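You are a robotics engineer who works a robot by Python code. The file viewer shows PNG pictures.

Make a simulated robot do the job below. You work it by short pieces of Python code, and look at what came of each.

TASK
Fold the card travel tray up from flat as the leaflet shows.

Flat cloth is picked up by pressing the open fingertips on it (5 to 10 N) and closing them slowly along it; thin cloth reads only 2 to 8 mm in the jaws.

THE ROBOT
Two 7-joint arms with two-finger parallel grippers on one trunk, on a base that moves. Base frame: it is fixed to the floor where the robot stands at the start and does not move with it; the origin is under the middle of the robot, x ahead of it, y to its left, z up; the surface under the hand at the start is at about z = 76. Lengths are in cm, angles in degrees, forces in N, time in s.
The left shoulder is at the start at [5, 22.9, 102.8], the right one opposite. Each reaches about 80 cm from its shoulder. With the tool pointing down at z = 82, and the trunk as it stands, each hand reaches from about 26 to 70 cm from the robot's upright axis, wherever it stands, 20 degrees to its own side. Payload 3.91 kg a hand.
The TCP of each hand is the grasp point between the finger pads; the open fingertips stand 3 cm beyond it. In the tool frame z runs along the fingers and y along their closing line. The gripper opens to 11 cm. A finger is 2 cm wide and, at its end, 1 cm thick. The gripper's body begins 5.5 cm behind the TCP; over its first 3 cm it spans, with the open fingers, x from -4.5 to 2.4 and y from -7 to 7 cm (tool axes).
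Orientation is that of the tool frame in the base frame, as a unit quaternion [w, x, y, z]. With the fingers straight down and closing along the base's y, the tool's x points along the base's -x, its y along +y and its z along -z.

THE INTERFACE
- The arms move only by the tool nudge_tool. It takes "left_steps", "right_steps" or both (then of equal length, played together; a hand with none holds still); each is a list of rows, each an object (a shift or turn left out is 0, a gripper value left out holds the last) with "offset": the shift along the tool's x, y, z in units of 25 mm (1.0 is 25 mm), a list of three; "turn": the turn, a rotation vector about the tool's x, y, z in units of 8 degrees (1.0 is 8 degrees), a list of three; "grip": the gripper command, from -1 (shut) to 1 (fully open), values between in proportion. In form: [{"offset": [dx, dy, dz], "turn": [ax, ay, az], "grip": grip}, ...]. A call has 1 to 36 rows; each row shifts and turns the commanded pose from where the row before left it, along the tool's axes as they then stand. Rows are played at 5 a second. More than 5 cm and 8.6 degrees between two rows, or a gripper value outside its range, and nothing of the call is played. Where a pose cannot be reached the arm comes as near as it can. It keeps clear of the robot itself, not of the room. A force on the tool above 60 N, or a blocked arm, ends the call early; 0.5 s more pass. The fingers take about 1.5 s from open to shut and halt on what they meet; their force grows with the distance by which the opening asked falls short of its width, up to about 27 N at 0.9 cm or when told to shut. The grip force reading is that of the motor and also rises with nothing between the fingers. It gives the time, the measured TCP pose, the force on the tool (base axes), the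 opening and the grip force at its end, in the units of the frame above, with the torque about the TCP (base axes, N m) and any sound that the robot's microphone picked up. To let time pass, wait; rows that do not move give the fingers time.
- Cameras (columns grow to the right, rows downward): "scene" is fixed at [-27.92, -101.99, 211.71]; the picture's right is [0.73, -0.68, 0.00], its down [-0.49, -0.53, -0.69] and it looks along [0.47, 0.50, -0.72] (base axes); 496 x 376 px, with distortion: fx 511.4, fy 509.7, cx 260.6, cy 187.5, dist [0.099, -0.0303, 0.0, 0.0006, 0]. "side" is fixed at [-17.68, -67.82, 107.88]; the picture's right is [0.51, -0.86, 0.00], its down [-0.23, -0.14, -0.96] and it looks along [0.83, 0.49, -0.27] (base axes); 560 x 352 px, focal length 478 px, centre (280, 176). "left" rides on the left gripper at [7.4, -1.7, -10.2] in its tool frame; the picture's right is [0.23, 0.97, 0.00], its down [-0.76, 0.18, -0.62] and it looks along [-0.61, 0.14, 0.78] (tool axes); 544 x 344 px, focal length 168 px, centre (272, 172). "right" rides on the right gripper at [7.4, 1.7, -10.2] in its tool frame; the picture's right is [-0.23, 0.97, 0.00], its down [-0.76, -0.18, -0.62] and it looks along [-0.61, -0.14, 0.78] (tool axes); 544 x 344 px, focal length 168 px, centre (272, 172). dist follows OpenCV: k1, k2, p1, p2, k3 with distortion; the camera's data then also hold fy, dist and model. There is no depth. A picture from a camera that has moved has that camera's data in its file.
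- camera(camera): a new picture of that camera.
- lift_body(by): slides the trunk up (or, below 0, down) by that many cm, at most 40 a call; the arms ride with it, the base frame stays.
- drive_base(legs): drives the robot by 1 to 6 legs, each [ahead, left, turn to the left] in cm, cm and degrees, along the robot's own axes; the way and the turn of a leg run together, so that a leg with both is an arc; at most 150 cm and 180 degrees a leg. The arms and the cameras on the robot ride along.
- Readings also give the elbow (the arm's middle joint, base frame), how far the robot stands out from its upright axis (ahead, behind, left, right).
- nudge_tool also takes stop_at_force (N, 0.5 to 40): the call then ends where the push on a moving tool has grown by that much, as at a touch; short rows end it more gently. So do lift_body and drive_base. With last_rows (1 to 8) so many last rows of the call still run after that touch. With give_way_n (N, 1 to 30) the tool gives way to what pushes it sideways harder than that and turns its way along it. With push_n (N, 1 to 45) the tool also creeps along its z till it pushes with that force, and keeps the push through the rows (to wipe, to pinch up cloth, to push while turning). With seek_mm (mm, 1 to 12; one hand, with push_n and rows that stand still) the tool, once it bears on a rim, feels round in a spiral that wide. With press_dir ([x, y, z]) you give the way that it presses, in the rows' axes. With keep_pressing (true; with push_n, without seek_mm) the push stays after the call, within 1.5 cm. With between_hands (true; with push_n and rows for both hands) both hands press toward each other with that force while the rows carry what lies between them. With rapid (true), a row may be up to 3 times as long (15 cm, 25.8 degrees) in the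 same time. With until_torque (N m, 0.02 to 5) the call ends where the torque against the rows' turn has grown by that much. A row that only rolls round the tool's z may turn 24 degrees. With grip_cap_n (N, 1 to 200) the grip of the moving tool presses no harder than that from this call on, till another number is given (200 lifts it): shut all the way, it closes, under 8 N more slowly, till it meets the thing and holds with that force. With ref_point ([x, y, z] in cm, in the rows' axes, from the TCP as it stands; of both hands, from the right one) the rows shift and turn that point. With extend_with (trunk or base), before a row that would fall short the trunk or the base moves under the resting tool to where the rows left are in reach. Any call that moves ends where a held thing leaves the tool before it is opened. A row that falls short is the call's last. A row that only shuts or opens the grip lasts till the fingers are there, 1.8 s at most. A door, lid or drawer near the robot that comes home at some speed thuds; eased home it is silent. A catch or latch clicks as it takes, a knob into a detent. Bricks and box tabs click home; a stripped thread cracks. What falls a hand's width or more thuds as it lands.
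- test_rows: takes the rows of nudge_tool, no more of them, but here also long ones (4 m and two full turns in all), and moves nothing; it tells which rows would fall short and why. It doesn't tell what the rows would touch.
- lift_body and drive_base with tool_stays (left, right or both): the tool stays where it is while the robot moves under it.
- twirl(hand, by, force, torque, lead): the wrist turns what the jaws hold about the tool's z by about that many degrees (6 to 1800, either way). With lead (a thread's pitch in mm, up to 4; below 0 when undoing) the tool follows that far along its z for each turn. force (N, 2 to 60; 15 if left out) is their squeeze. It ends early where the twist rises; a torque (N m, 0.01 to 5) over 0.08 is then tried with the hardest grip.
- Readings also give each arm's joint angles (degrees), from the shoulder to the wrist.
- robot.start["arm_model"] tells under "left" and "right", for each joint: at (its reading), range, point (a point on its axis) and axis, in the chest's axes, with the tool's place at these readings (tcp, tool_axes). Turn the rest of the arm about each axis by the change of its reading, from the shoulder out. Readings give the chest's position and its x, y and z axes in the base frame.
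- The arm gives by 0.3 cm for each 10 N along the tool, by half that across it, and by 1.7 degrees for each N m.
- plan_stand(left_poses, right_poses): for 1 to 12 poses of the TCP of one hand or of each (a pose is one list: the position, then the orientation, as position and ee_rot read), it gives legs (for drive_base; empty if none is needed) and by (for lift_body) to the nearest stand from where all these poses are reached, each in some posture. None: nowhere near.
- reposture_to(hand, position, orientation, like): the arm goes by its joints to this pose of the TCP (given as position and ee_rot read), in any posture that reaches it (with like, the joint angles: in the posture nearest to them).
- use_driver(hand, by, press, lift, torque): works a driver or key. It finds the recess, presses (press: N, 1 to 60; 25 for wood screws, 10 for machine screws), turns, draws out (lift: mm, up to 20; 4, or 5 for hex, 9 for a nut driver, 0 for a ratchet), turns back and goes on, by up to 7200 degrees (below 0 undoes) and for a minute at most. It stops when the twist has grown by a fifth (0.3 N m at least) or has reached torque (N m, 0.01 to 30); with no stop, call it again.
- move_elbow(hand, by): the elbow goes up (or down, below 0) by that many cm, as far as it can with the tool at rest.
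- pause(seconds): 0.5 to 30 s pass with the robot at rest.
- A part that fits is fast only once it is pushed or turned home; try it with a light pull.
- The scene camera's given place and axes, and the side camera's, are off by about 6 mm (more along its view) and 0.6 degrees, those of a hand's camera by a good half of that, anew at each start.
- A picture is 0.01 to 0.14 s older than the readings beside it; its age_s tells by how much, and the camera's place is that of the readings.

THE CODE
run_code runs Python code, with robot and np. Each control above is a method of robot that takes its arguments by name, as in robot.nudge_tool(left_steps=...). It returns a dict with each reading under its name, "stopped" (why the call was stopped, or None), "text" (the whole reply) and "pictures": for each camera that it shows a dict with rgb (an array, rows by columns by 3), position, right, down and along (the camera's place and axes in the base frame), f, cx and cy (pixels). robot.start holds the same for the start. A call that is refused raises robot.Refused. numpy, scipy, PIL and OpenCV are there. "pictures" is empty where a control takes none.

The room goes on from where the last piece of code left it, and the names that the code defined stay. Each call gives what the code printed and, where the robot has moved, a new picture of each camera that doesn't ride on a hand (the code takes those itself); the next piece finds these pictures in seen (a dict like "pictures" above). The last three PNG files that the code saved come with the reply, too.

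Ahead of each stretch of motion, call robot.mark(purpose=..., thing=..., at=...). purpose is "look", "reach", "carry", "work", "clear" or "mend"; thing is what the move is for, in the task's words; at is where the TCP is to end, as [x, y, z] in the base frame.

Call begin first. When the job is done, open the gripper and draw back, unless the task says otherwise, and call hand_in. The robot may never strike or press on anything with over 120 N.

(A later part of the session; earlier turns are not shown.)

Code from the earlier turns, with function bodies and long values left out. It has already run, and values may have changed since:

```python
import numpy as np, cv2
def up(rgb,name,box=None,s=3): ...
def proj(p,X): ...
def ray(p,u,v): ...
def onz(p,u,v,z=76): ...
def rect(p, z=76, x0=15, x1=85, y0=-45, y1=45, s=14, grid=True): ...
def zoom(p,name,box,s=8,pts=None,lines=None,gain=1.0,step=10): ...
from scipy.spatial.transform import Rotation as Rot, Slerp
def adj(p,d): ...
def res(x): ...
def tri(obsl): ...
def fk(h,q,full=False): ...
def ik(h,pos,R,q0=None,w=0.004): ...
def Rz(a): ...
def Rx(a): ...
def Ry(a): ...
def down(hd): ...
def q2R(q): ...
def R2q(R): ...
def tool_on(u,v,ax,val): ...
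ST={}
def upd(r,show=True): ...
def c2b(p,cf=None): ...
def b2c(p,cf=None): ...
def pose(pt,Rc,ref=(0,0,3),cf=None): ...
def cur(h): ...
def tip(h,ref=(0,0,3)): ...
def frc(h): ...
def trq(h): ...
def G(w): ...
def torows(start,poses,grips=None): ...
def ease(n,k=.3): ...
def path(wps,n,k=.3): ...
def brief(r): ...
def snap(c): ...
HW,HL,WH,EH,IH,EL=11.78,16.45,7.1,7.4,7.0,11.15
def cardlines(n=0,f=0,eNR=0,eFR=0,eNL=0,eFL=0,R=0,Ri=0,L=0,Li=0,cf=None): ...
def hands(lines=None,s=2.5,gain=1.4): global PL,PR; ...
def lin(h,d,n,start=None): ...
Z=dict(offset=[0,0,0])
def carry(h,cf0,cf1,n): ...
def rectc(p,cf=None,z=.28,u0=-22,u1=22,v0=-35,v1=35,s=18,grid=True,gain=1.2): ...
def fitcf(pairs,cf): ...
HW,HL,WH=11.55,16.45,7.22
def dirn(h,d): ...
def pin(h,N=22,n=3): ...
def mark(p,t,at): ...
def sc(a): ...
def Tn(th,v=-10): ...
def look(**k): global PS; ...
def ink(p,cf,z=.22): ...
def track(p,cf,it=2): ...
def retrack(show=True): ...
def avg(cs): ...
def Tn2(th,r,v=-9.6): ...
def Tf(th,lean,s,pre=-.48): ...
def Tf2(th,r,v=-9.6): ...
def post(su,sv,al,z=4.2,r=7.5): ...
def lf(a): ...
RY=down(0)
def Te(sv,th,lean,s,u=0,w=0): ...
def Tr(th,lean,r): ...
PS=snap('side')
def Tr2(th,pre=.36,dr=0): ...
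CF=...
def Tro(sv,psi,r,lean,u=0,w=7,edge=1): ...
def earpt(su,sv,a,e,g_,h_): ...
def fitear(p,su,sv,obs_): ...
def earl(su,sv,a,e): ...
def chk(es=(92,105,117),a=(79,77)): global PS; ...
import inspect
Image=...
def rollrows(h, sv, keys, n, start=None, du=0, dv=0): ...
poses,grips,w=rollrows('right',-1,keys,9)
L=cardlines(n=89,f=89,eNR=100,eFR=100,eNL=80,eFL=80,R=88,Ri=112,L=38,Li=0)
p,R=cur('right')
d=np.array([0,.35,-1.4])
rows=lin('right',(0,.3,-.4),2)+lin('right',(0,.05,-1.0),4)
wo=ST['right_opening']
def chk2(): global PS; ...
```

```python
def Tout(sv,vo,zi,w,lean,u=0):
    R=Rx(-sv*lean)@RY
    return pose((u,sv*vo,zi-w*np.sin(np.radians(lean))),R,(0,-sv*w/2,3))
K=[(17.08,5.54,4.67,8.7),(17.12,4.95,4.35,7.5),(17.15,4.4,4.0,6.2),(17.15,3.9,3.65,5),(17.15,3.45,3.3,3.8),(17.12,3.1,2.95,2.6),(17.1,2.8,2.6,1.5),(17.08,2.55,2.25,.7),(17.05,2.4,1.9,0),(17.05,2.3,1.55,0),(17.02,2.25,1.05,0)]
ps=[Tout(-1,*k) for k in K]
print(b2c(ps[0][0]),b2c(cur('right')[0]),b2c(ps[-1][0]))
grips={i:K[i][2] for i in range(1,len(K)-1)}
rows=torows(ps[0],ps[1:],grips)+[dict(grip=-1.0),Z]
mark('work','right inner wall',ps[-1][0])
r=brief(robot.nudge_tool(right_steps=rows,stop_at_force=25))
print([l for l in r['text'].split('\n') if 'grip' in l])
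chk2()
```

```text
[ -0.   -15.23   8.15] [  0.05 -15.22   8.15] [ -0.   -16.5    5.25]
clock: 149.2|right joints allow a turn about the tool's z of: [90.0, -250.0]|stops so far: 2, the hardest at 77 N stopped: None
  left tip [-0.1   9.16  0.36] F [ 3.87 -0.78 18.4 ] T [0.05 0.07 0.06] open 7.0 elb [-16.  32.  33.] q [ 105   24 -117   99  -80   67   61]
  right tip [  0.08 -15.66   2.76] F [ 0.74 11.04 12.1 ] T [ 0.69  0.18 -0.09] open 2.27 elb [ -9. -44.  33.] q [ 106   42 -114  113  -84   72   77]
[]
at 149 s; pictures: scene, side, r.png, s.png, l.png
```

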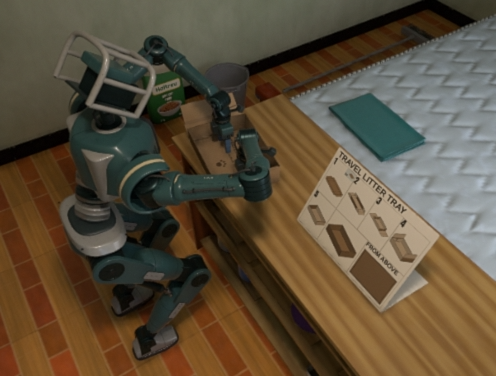

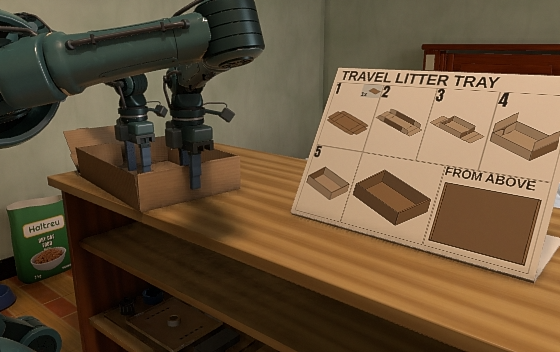

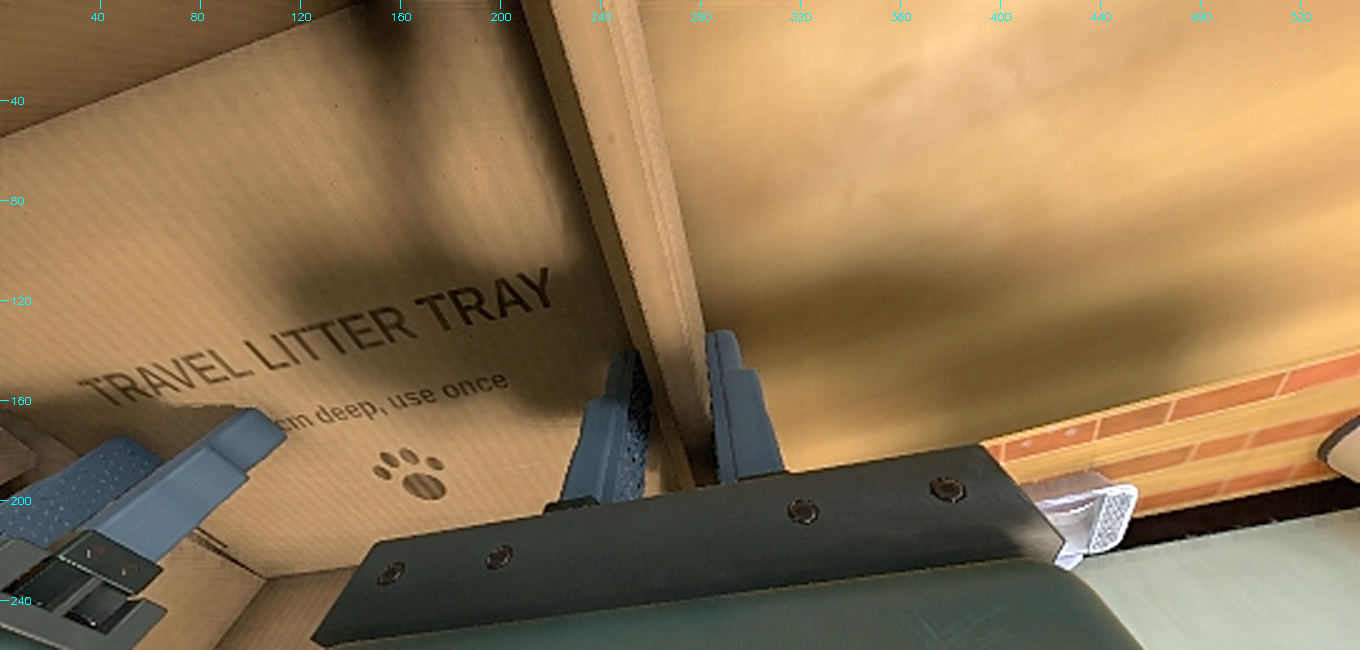

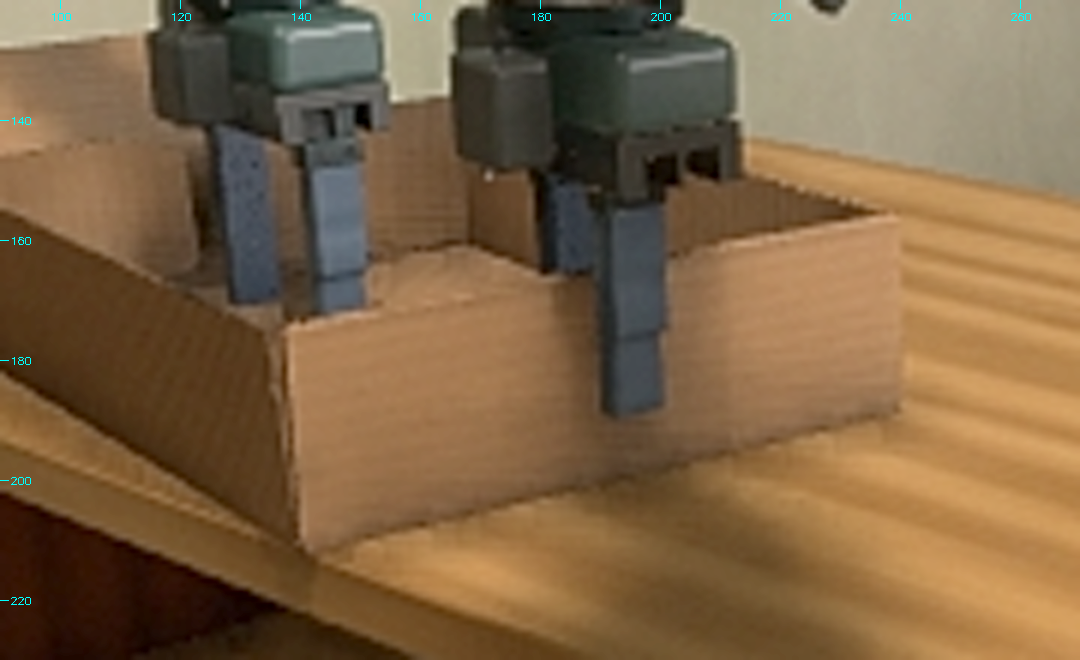

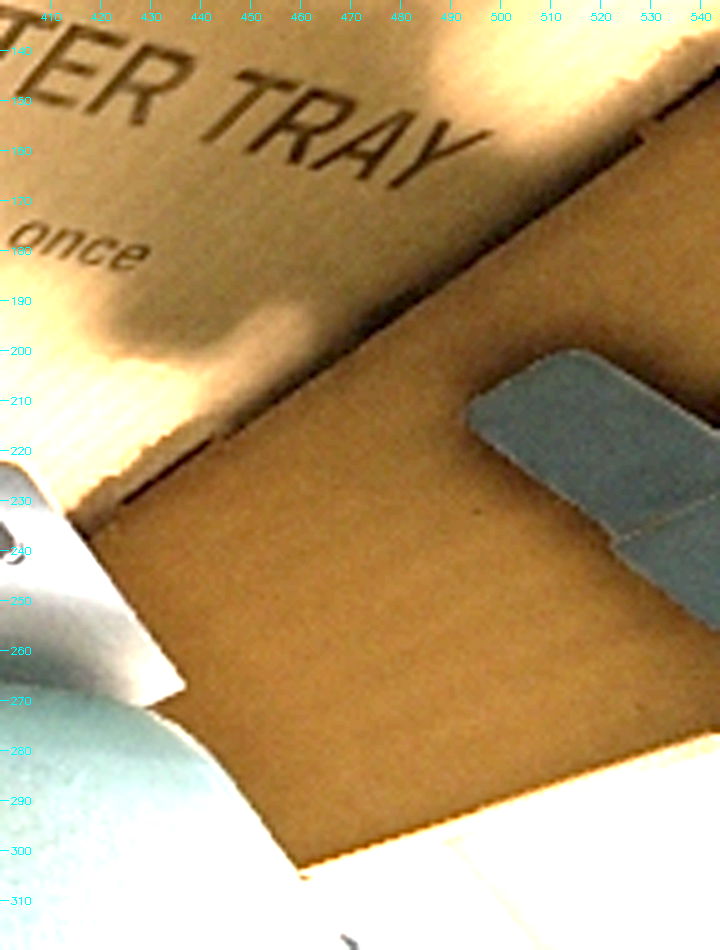

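```python
print(r['text'])
Ls=[c2b(np.array([(-11,v,z),(11,v,z)])) for v,z in((-14.0,.3),(-15.0,.3),(-16.1,.3))]
a=zoom(PL,None,(400,190,470,250),12,gain=2.0,step=10); b=zoom(PL,None,(494,125,544,185),12,gain=2.0,step=10)
a2=zoom(PL,None,(400,190,470,250),12,gain=2.0,step=10,lines=Ls); b2=zoom(PL,None,(494,125,544,185),12,gain=2.0,step=10,lines=Ls)
Image.fromarray(np.vstack([np.hstack([a,b]),np.hstack([a2,b2])])).save('l.png')
zoom(PR,'r.png',(150,0,330,200),5,gain=2.5,step=10);
```

```text
clock: 149.2
left_position: [62.03, 19.87, 79.36]
left_ee_rot: [0.001, 0.987, -0.16, 0.007]
left_ft_force: [3.4, -2.0, 18.4]
left_mean force: [2.87, -2.2, 18.36]
left_still pressing with: 18
left_ft_torque: [0.07, 0.05, 0.06]
left_opening: 7.0
left_grasp_force: 0.0
left_joint angles: [104.8, 24.0, -117.3, 98.9, -79.7, 67.1, 61.1]
left_elbow: [54.55, 46.82, 109.22]
right_position: [54.13, -3.72, 81.76]
right_ee_rot: [-0.01, 0.986, -0.165, 0.004]
right_ft_force: [4.3, 10.2, 12.1]
right_mean force: [4.89, 10.25, 11.44]
right_ft_torque: [0.71, -0.05, -0.09]
right_opening: 2.27
right_grasp_force: 25.2
right_joint angles: [106.2, 42.4, -113.8, 113.2, -83.7, 72.5, 76.6]
right_elbow: [36.73, -27.58, 108.57]
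right joints allow a turn about the tool's z of: [90.0, -250.0]
trunk travel left (down, up): [-24.8, 25.5]
robot x, y, heading: [15.63, 19.32, -9.7]
stands out: [55.1, 29.5, 40.7, 49.2]
chest position: [15.97, 19.16, 102.82]
chest axes: [[0.9855, -0.1698, 0.0016], [0.1698, 0.9855, -0.0007], [-0.0015, 0.001, 1.0]]
stops so far: 2, the hardest at 77 N
at 149 s; pictures: l.png, r.png
```

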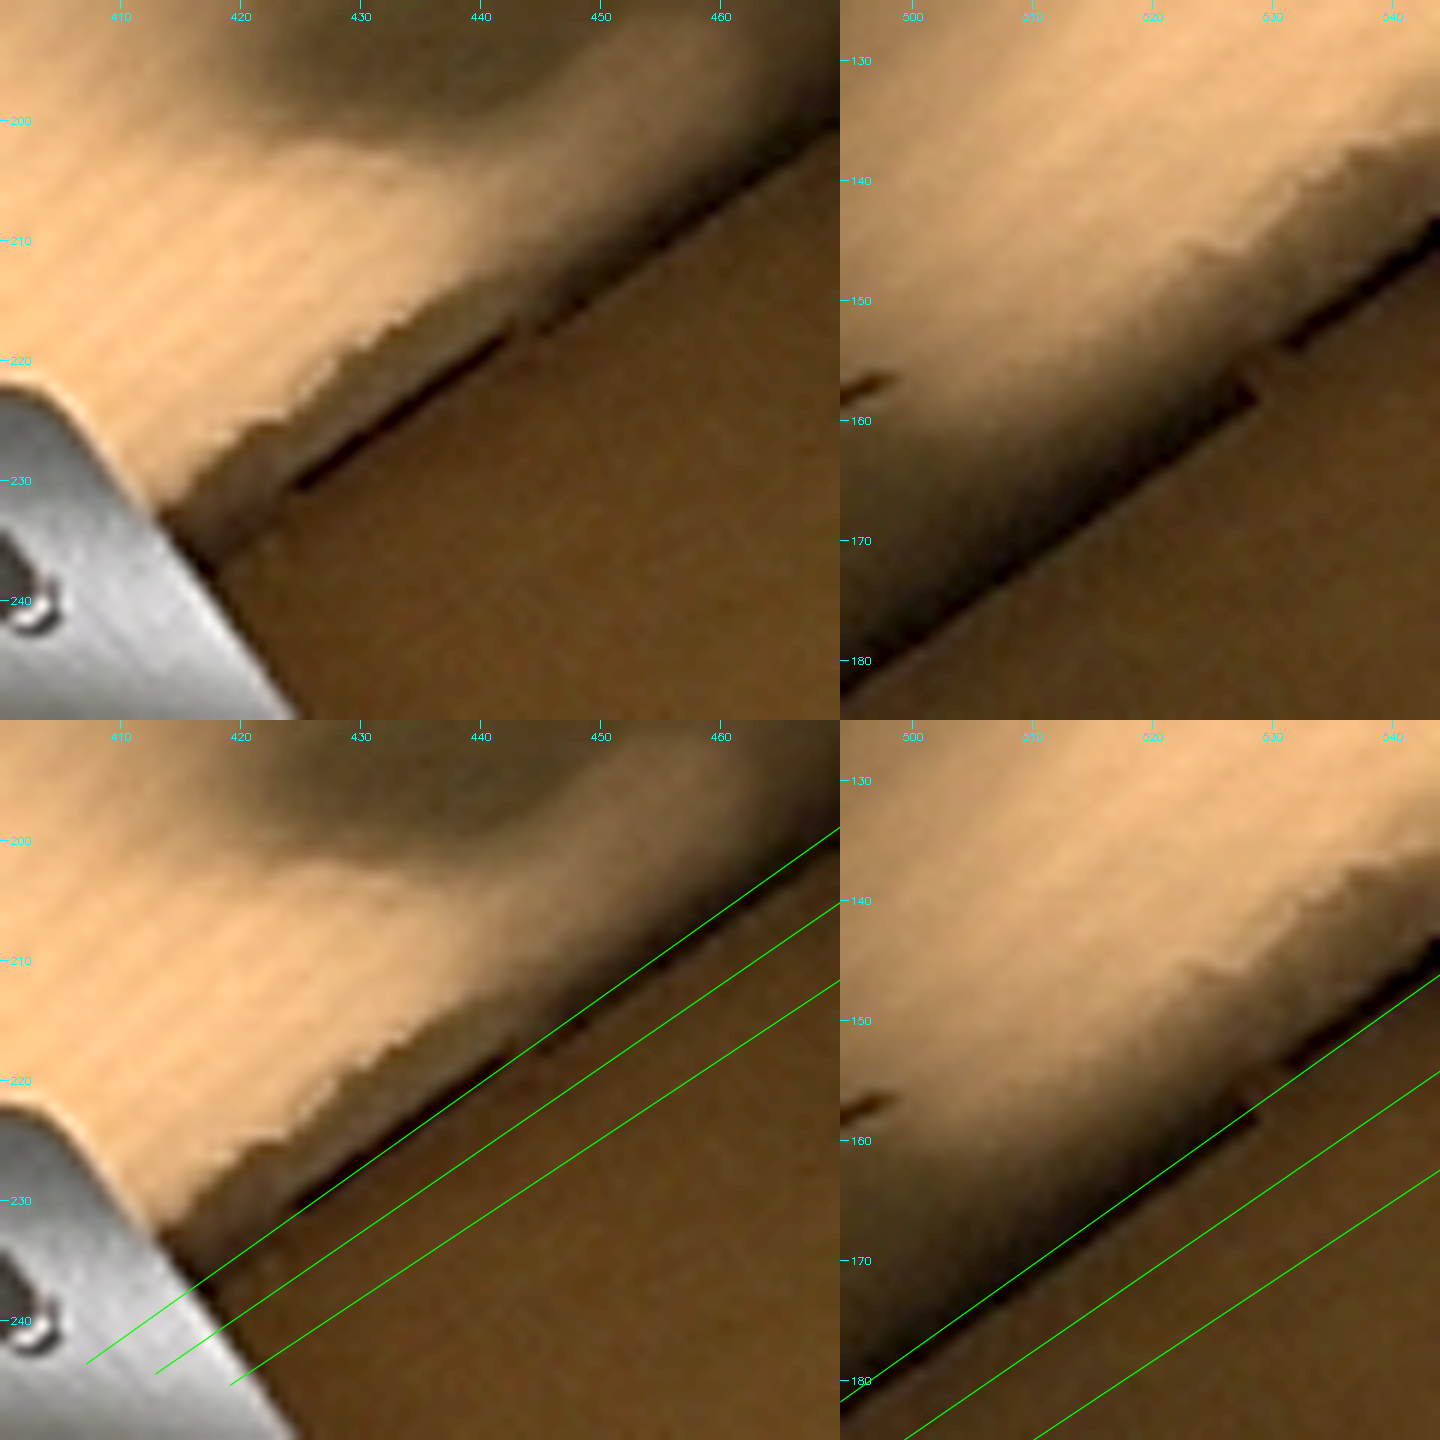

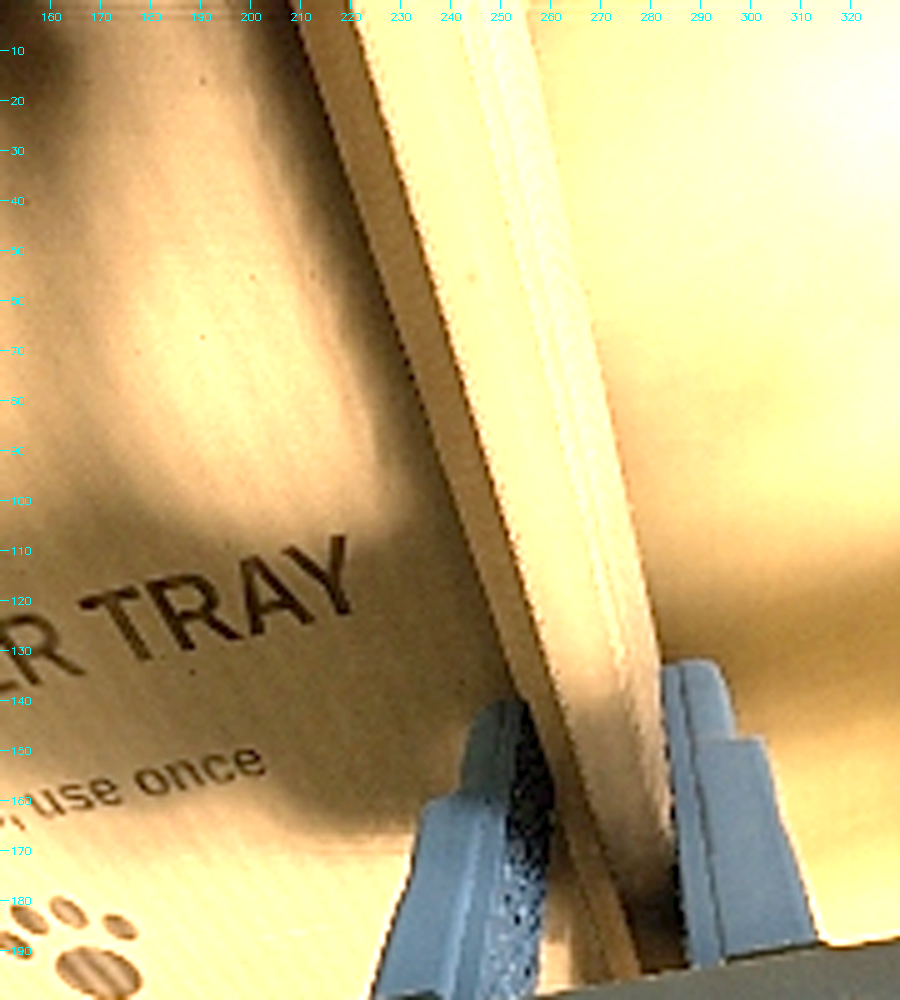

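```python
def rel(h,keys,ref=(0,0,3)):
    # keys: cumulative (du,dv,dz,rot about u) of the ref point, one row each
    p,R=cur(h); t=p+R@np.array(ref,float); A=Rz(CF['a']); out=[]
    for du,dv,dz,a in keys:
        R2=A@Rx(a)@A.T@R; out.append((t+A@np.array([du,dv,dz])-R2@np.array(ref,float),R2))
    return torows((p,R),out),out[-1][0]
rows,at=rel('right',[(0,0,.3,.5),(0,0,.55,1.3),(0,0,.7,2.3),(0,0,.75,3.3)])
mark('work','right inner wall tabs',at)
r=brief(robot.nudge_tool(right_steps=rows+[Z,Z]))
print(r['right_grasp_force'])
chk2()
```

```text
clock: 150.5|right joints allow a turn about the tool's z of: [100.0, -240.0]|stops so far: 2, the hardest at 77 N stopped: None
  left tip [-0.2   9.1   0.22] F [-0.18 -1.33 18.1 ] T [0.01 0.18 0.01] open 7.05 elb [-16.  32.  33.] q [ 105   24 -117   99  -80   67   61]
  right tip [  0.08 -16.25   2.88] F [ 1.5   4.54 -1.9 ] T [ 0.33 -0.09 -0.01] open 1.58 elb [ -9. -45.  33.] q [ 106   45 -113  114  -84   71   75]
26.3
at 151 s; pictures: scene, side, r.png, s.png, l.png
```

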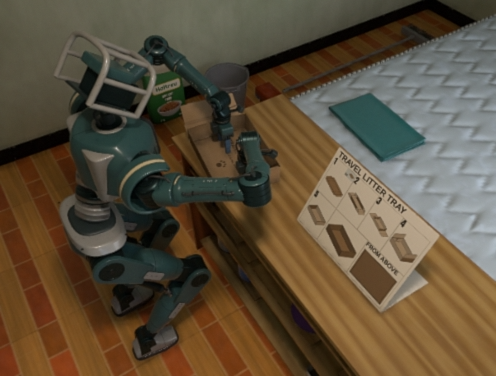

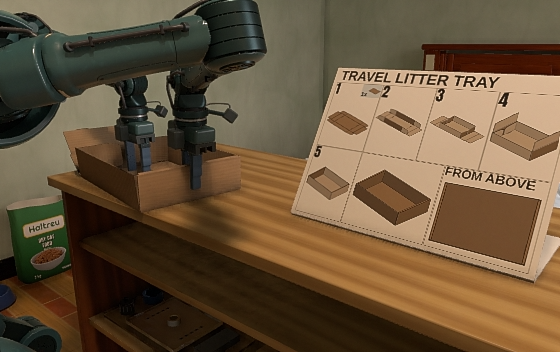

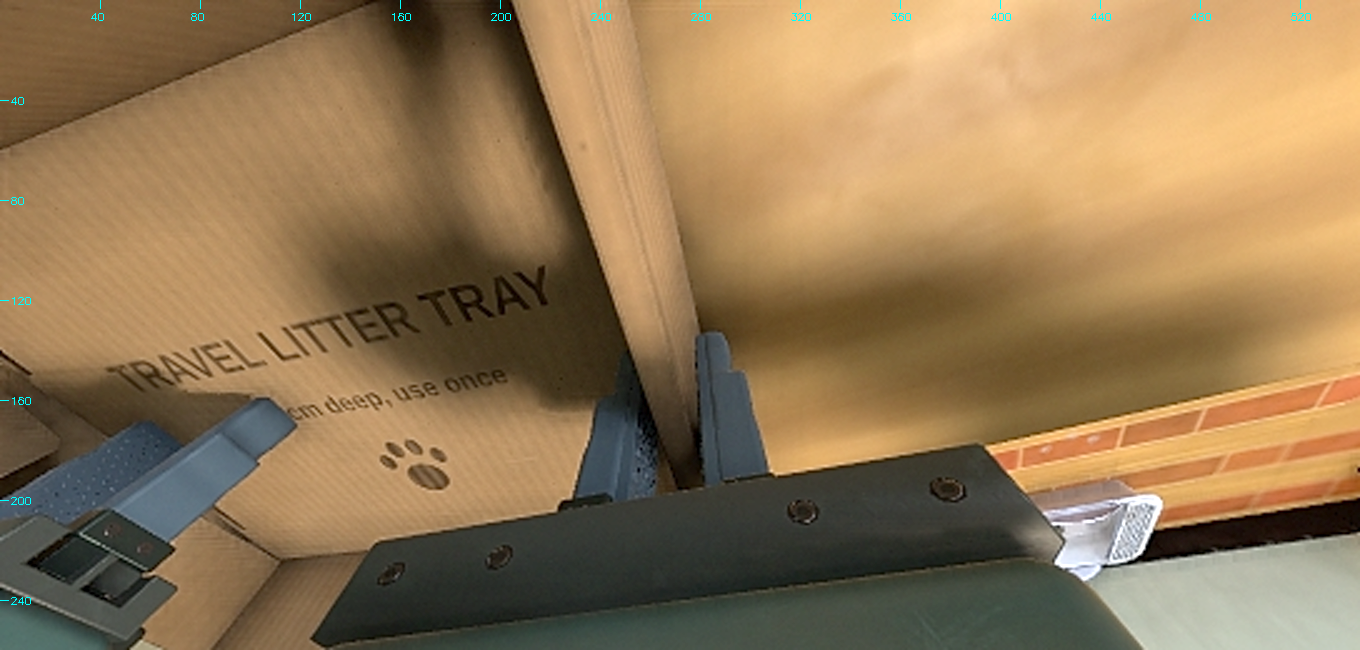

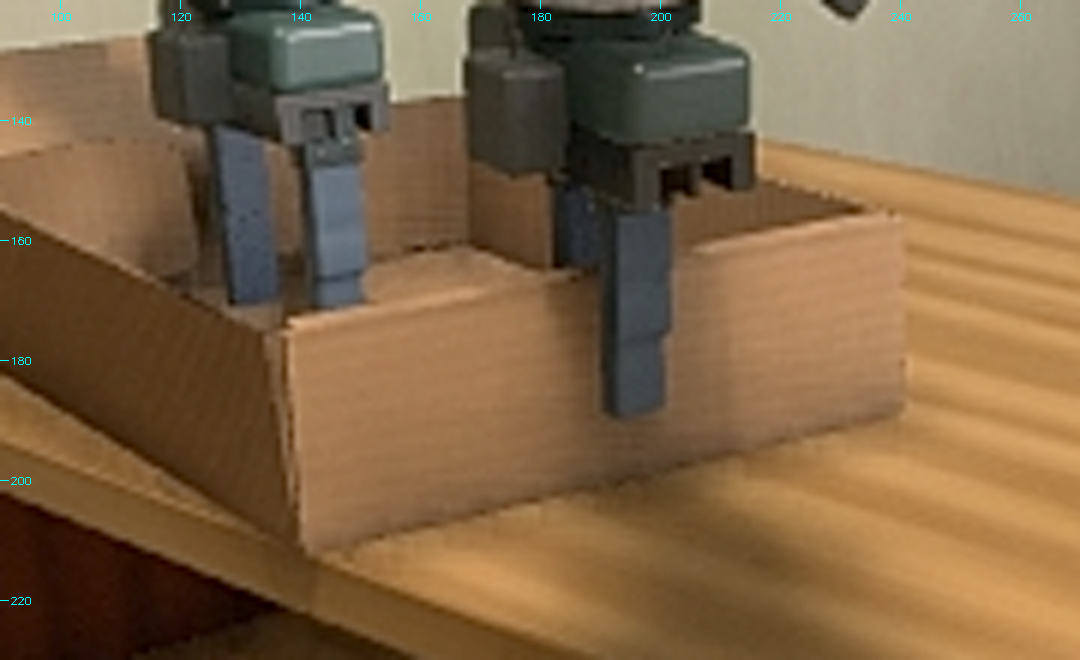

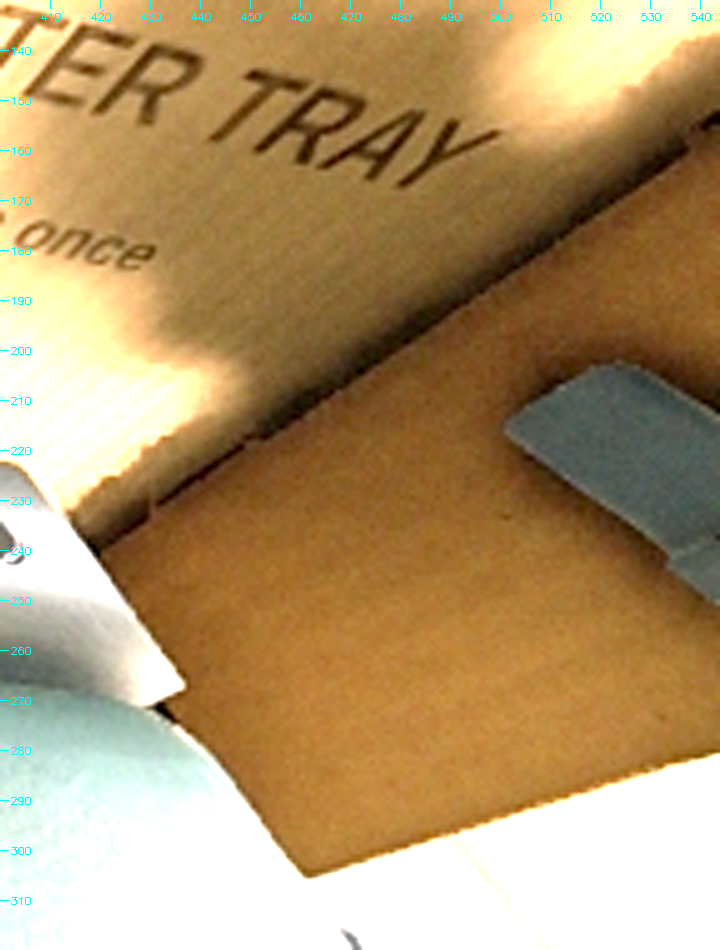

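```python
r=brief(robot.pause(seconds=1.5)); print(r['right_grasp_force'])
def tabs(cf=None):
    global PL
    PL=snap('left')
    Ls=[c2b(np.array([(-11,v,z),(11,v,z)]),cf) for v,z in((-14.0,.3),(-15.0,.3),(-16.1,.3))]
    a=zoom(PL,None,(400,190,470,250),12,gain=2.0,step=10); b=zoom(PL,None,(494,125,544,185),12,gain=2.0,step=10)
    a2=zoom(PL,None,(400,190,470,250),12,gain=2.0,step=10,lines=Ls); b2=zoom(PL,None,(494,125,544,185),12,gain=2.0,step=10,lines=Ls)
    Image.fromarray(np.vstack([np.hstack([a,b]),np.hstack([a2,b2])])).resize((960,960)).save('l.png')
hands(); cfs=retrack(); tabs(cfs[0])
```

```text
clock: 152.0|stops so far: 2, the hardest at 77 N stopped: None
  left tip [-0.2   9.1   0.22] F [ 0.03  0.22 19.4 ] T [0.07 0.14 0.01] open 7.05 elb [-16.  32.  33.] q [ 105   24 -117   99  -80   67   61]
  right tip [  0.08 -16.26   2.88] F [ 0.88  3.27 -1.2 ] T [ 0.36 -0.13 -0.03] open 1.57 elb [ -9. -45.  33.] q [ 106   45 -113  114  -84   71   75]
25.7
track [-0.02 -0.3   0.  ] 0.07 q 0.92
track [-0.03 -0.16  0.  ] 0.12 q 0.83
at 152 s; pictures: scene, side, r.png, l.png
```

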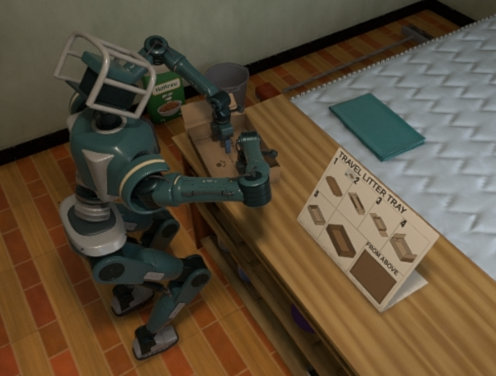

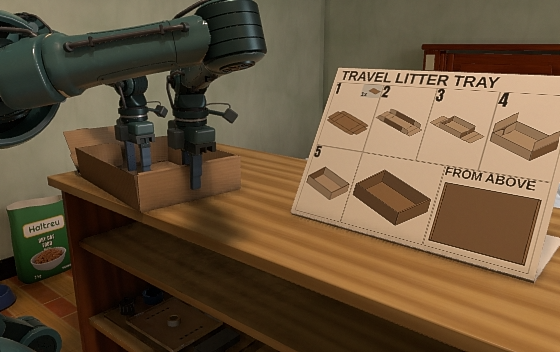

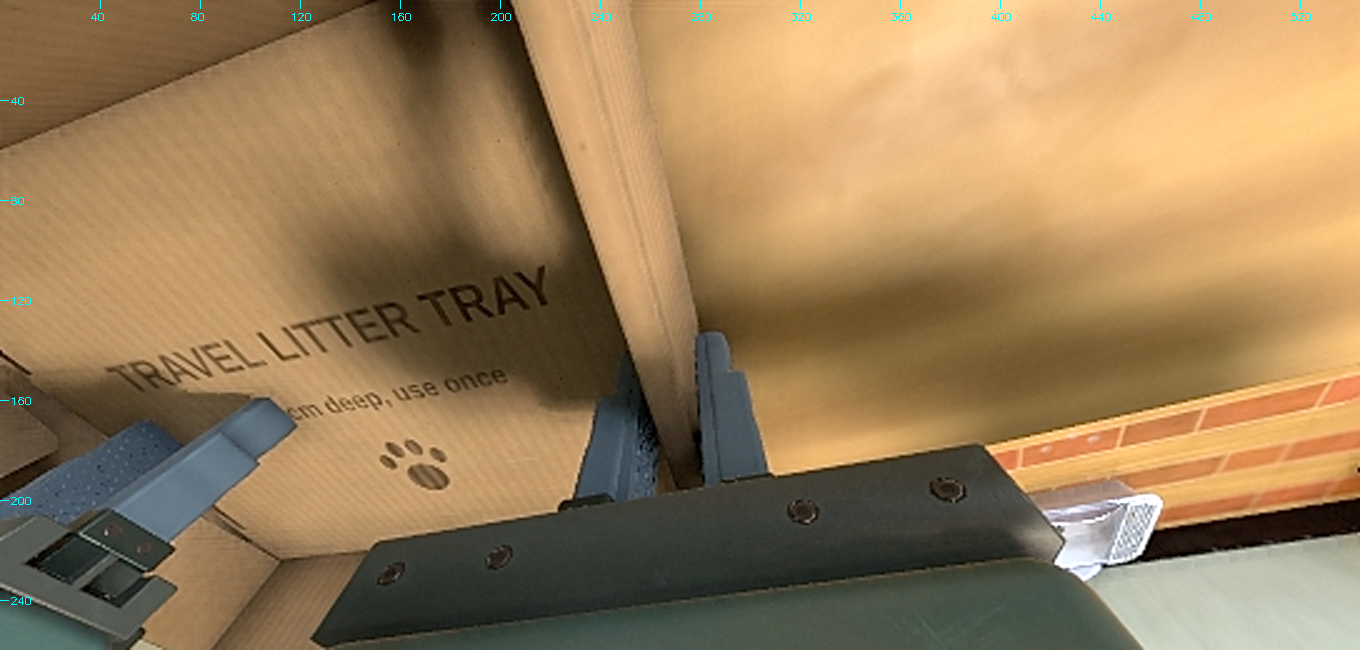

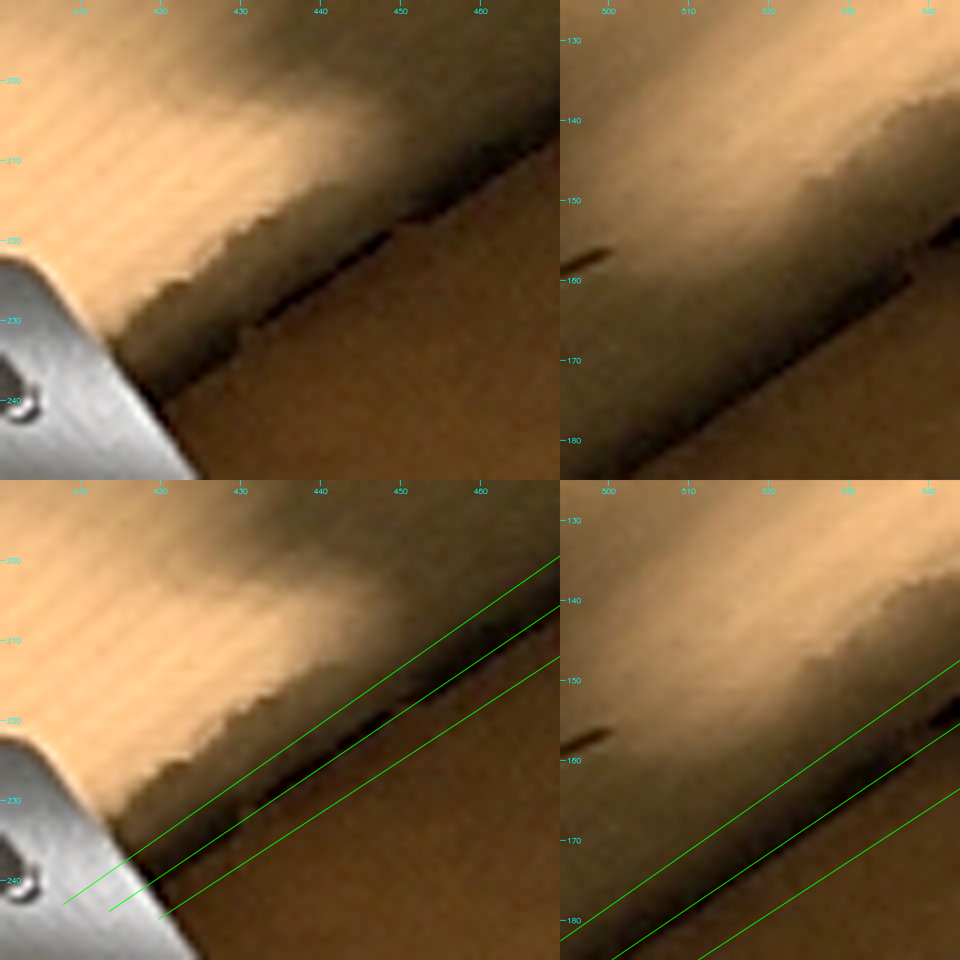

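```python
def rel2(h,keys,ref=(0,0,3)):
    p,R=cur(h); t=p+R@np.array(ref,float); A=Rz(CF['a']); out=[]
    for du,dv,dz,a,b in keys:
        R2=A@Ry(b)@Rx(a)@A.T@R; out.append((t+A@np.array([du,dv,dz])-R2@np.array(ref,float),R2))
    return torows((p,R),out),out[-1][0]
rows,at=rel2('right',[(0,-.05,0,0,2),(0,-.1,0,-.4,4.5),(0,-.15,0,-1,6.5),(0,-.2,0,-1.4,5),(0,-.2,0,-2.0,2.5),(0,-.2,0,-2.4,0)])
mark('work','right inner wall tabs',at)
r=brief(robot.nudge_tool(right_steps=rows+[Z]))
print(r['right_grasp_force'])
chk2(); cfs=retrack(); tabs(cfs[0])
```

```text
clock: 154.0|right joints allow a turn about the tool's z of: [100.0, -240.0]|stops so far: 2, the hardest at 77 N stopped: None
  left tip [-0.2   9.1   0.22] F [-0.02 -0.85 18.2 ] T [ 0.01  0.12 -0.01] open 7.05 elb [-16.  32.  34.] q [ 105   24 -117   99  -80   67   61]
  right tip [  0.05 -16.57   2.79] F [2.64 1.23 2.4 ] T [0.02 0.36 0.04] open 0.88 elb [ -9. -44.  33.] q [ 107   43 -114  113  -83   73   76]
27.4
track [-0.04 -0.28  0.  ] 0.05 q 0.9
track [-0.13 -0.18  0.  ] -0.03 q 0.87
at 154 s; pictures: scene, side, r.png, s.png, l.png
```

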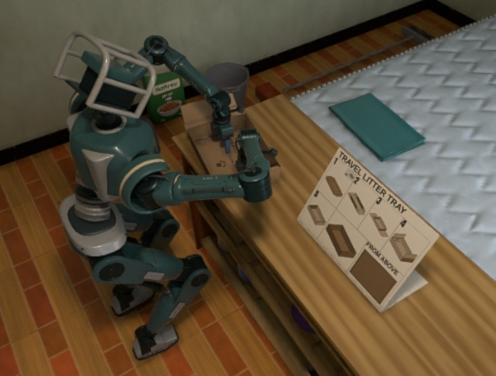

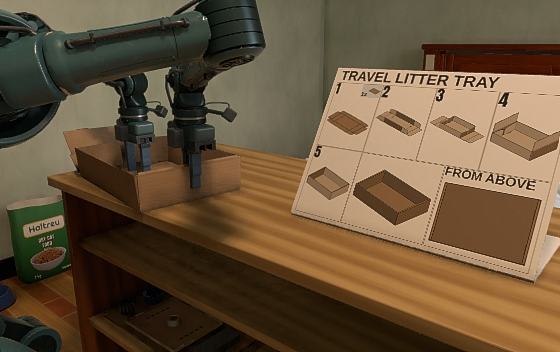

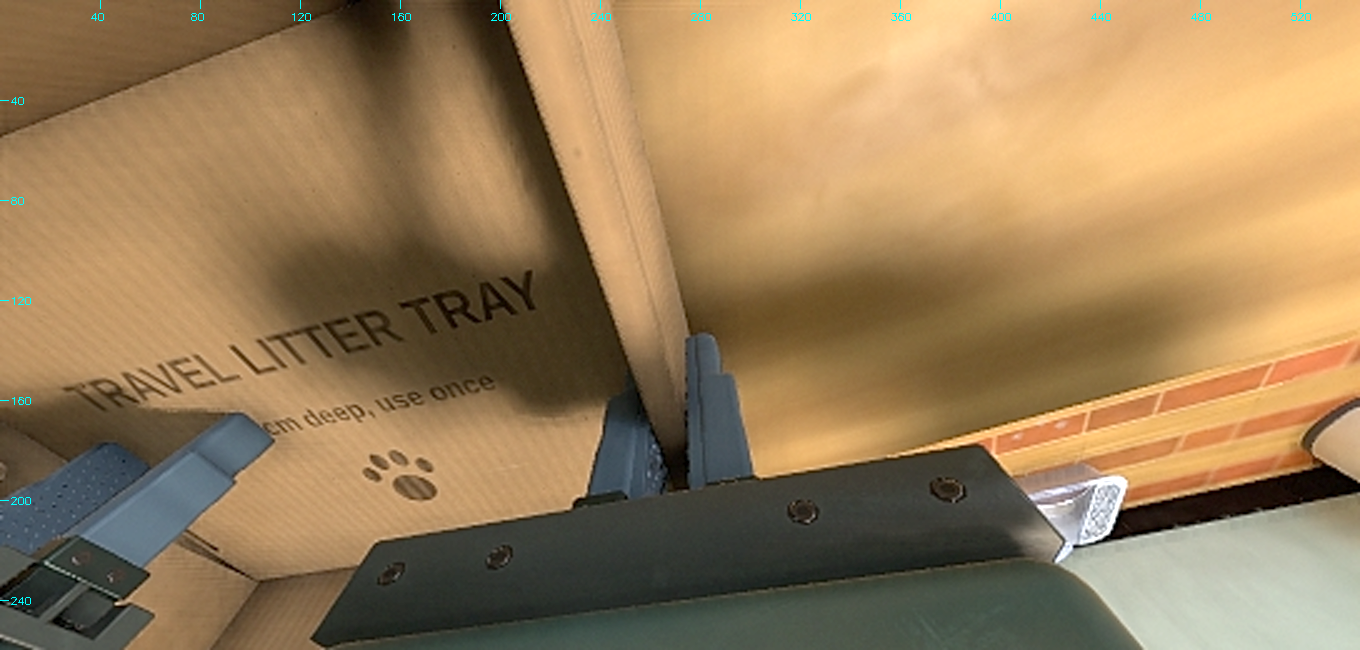

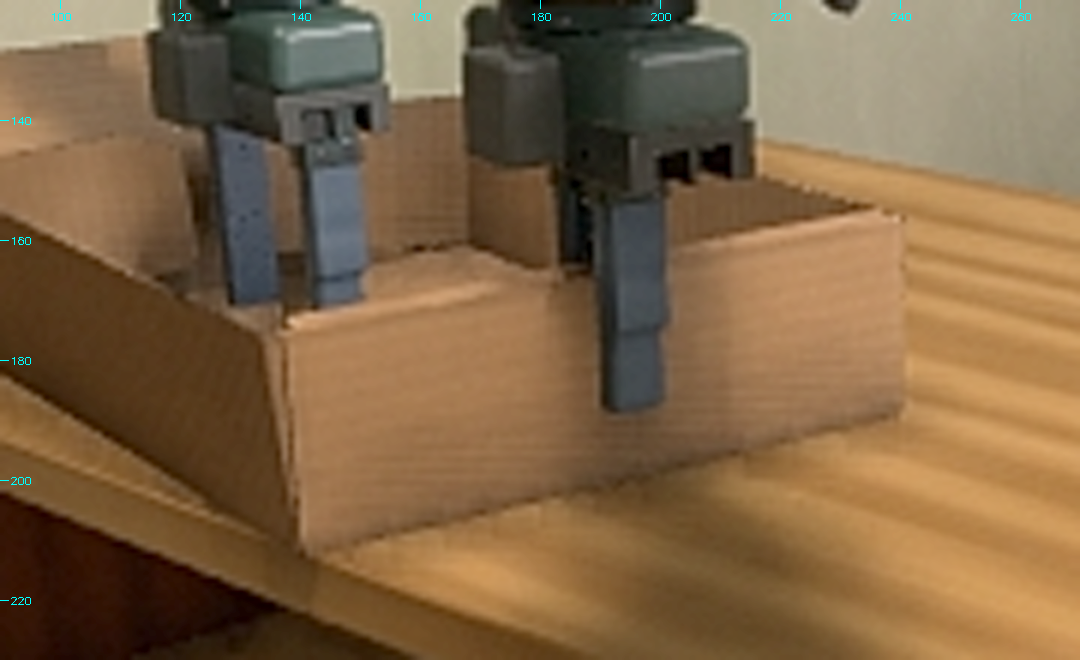

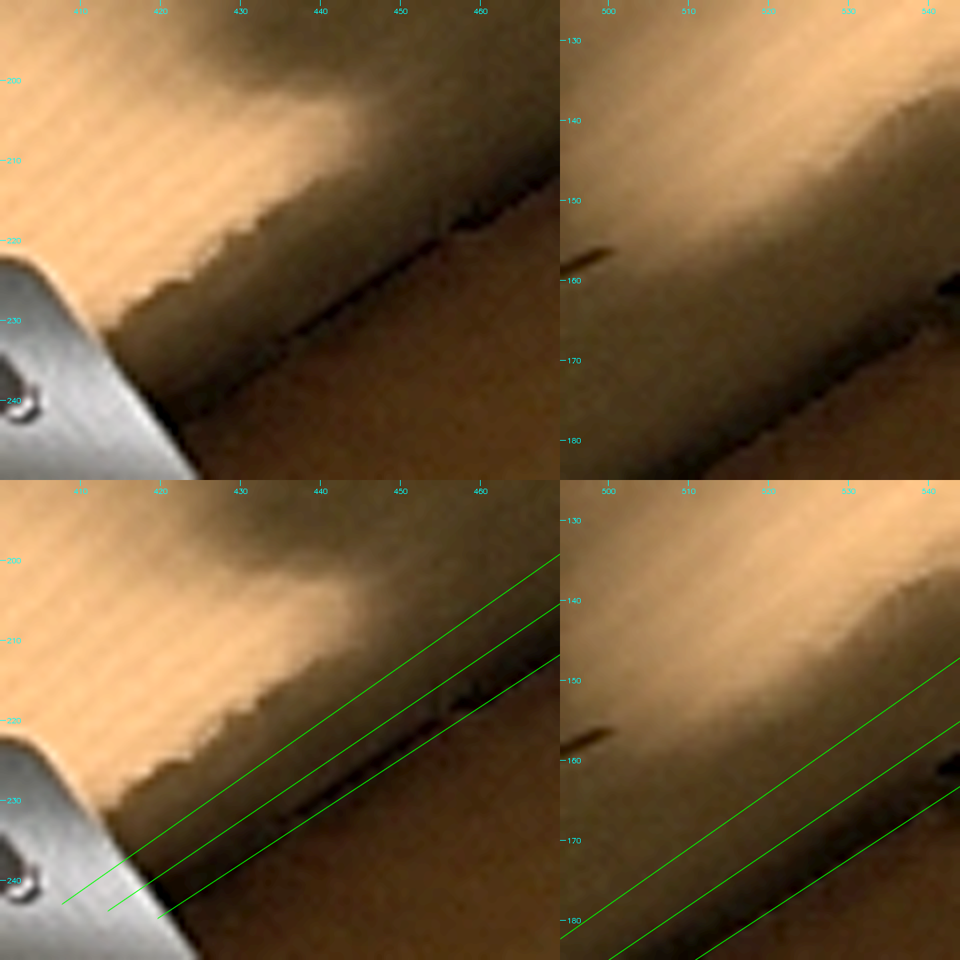

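```python
rows,at=rel2('right',[(0,0,-.4*i,-.2*i,0) for i in range(1,7)])
mark('work','right inner wall tabs',at)
r=brief(robot.nudge_tool(right_steps=rows,grip_cap_n=14,stop_at_force=36))
print(r['right_grasp_force'])
chk2(); cfs=retrack(); tabs(cfs[0])
```

```text
clock: 155.8|right joints allow a turn about the tool's z of: [90.0, -250.0]|heard: click, click|stops so far: 2, the hardest at 77 N|stopped in row 6 (right hand): the force on the tool changed by as much as was asked; the commanded pose now lies on the row's line, as far along as the tool got stopped: stopped in row 6 (right hand): the force on the tool changed by as much as was asked; the commanded pose now lies on the row's line, as far along as the tool got
  left tip [-0.2   9.06  0.41] F [ 0.02  0.85 21.4 ] T [-0.36  0.12 -0.02] open 7.04 elb [-16.  33.  33.] q [ 105   24 -117   99  -79   67   61]
  right tip [  0.11 -16.69   2.02] F [ 1.15 -1.19 -0.8 ] T [ 0.02 -0.17  0.06] open 0.91 elb [ -8. -44.  33.] q [ 106   42 -115  113  -85   73   77]
15.1
track [-0.08 -0.39  0.  ] -0.16 q 0.93
track [-0.03 -0.01  0.  ] -0.19 q 0.83
at 156 s; pictures: scene, side, r.png, s.png, l.png
```

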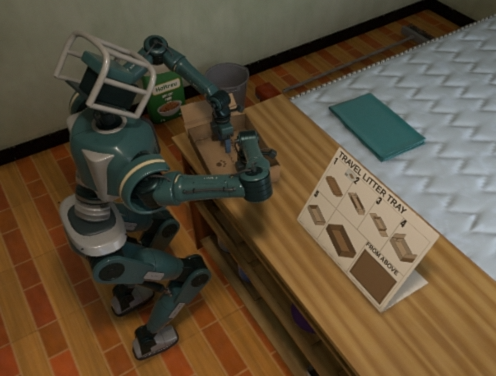

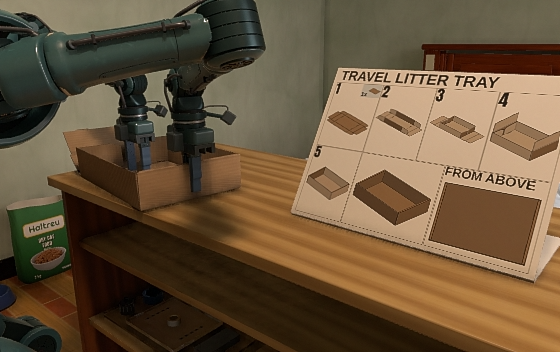

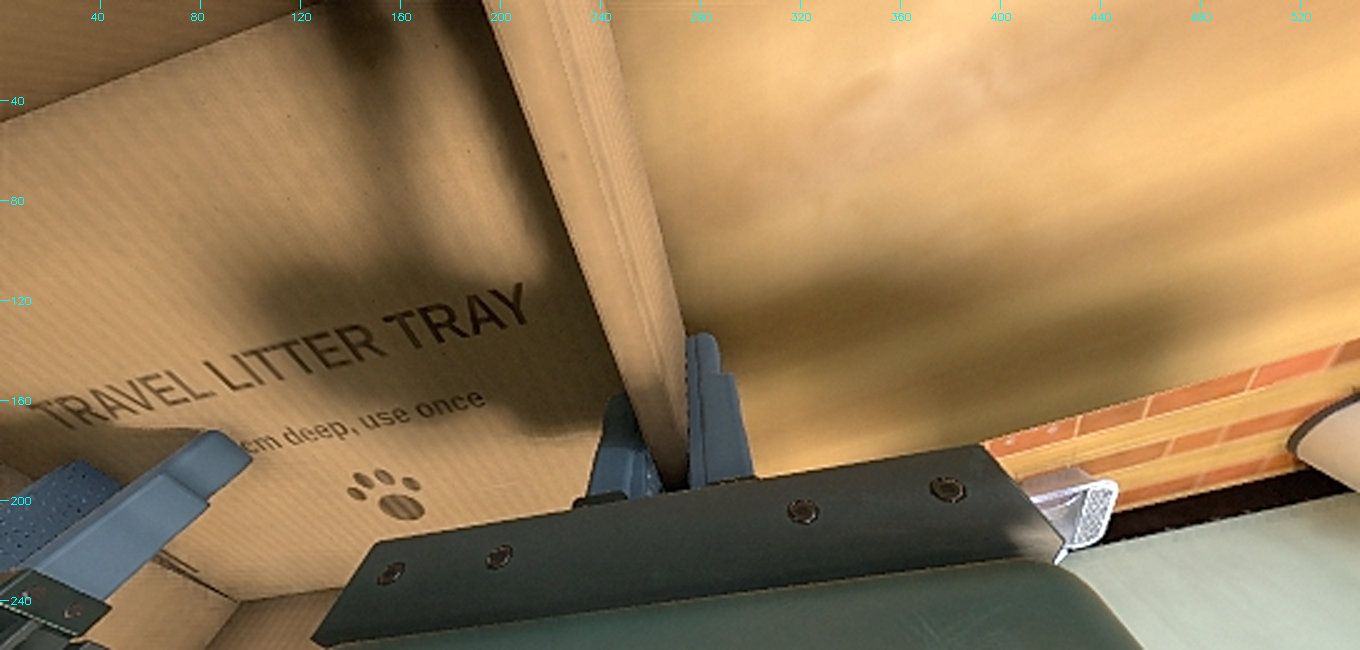

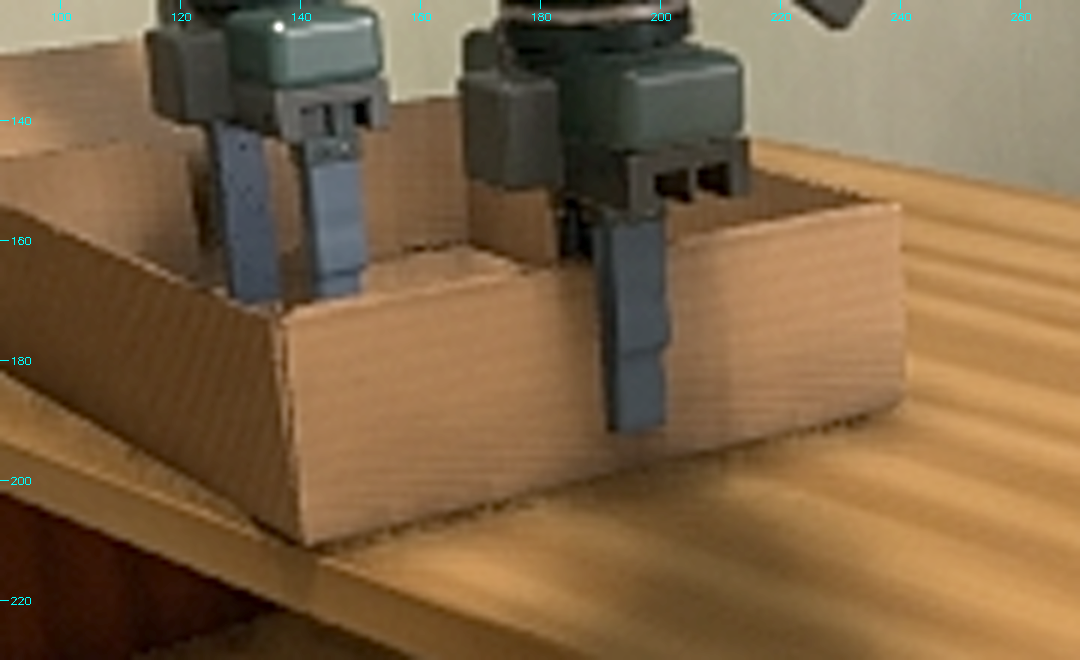

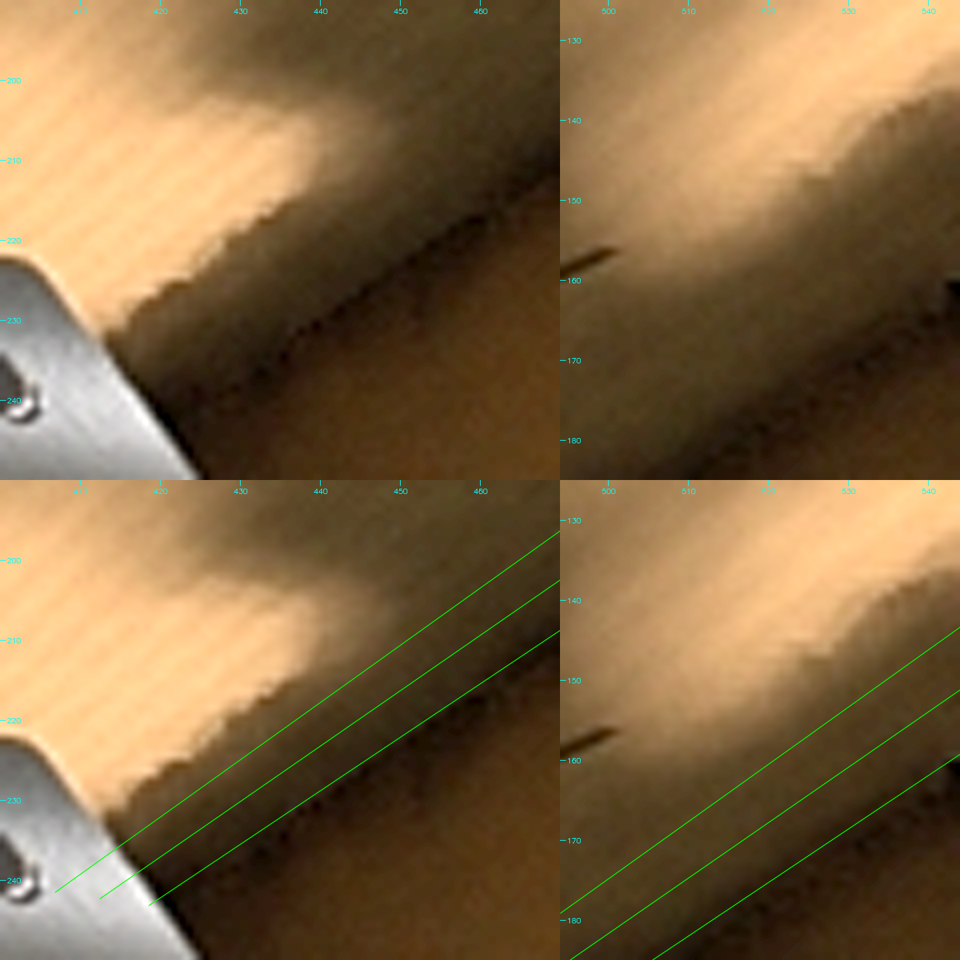

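```python
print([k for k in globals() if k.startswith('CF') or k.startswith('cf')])
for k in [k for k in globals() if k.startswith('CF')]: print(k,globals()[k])
CFb=dict(CF); CF=dict(o=c2b(np.array([-.05,-.25,0])),a=CF['a'])
look(n=89,f=89,eNR=90,eFR=90,eNL=82,eFL=82,R=90,Ri=180,L=38,Li=0)
print(tip('left'),tip('right'))
for h in('left','right'): print(np.degrees(Rot.from_matrix(Rz(CF['a']).T@cur(h)[1]@RY.T).as_rotvec()))
```

```text
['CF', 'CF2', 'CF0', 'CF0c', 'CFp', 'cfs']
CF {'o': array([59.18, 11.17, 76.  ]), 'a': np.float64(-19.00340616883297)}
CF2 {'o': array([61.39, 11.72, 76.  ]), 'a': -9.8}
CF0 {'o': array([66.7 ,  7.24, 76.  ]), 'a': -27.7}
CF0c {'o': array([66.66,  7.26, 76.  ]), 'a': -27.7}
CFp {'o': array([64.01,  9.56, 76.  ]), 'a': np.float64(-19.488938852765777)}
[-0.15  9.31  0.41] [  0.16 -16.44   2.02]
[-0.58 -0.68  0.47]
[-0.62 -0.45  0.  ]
at 156 s; pictures: l.png, r.png, s.png
```

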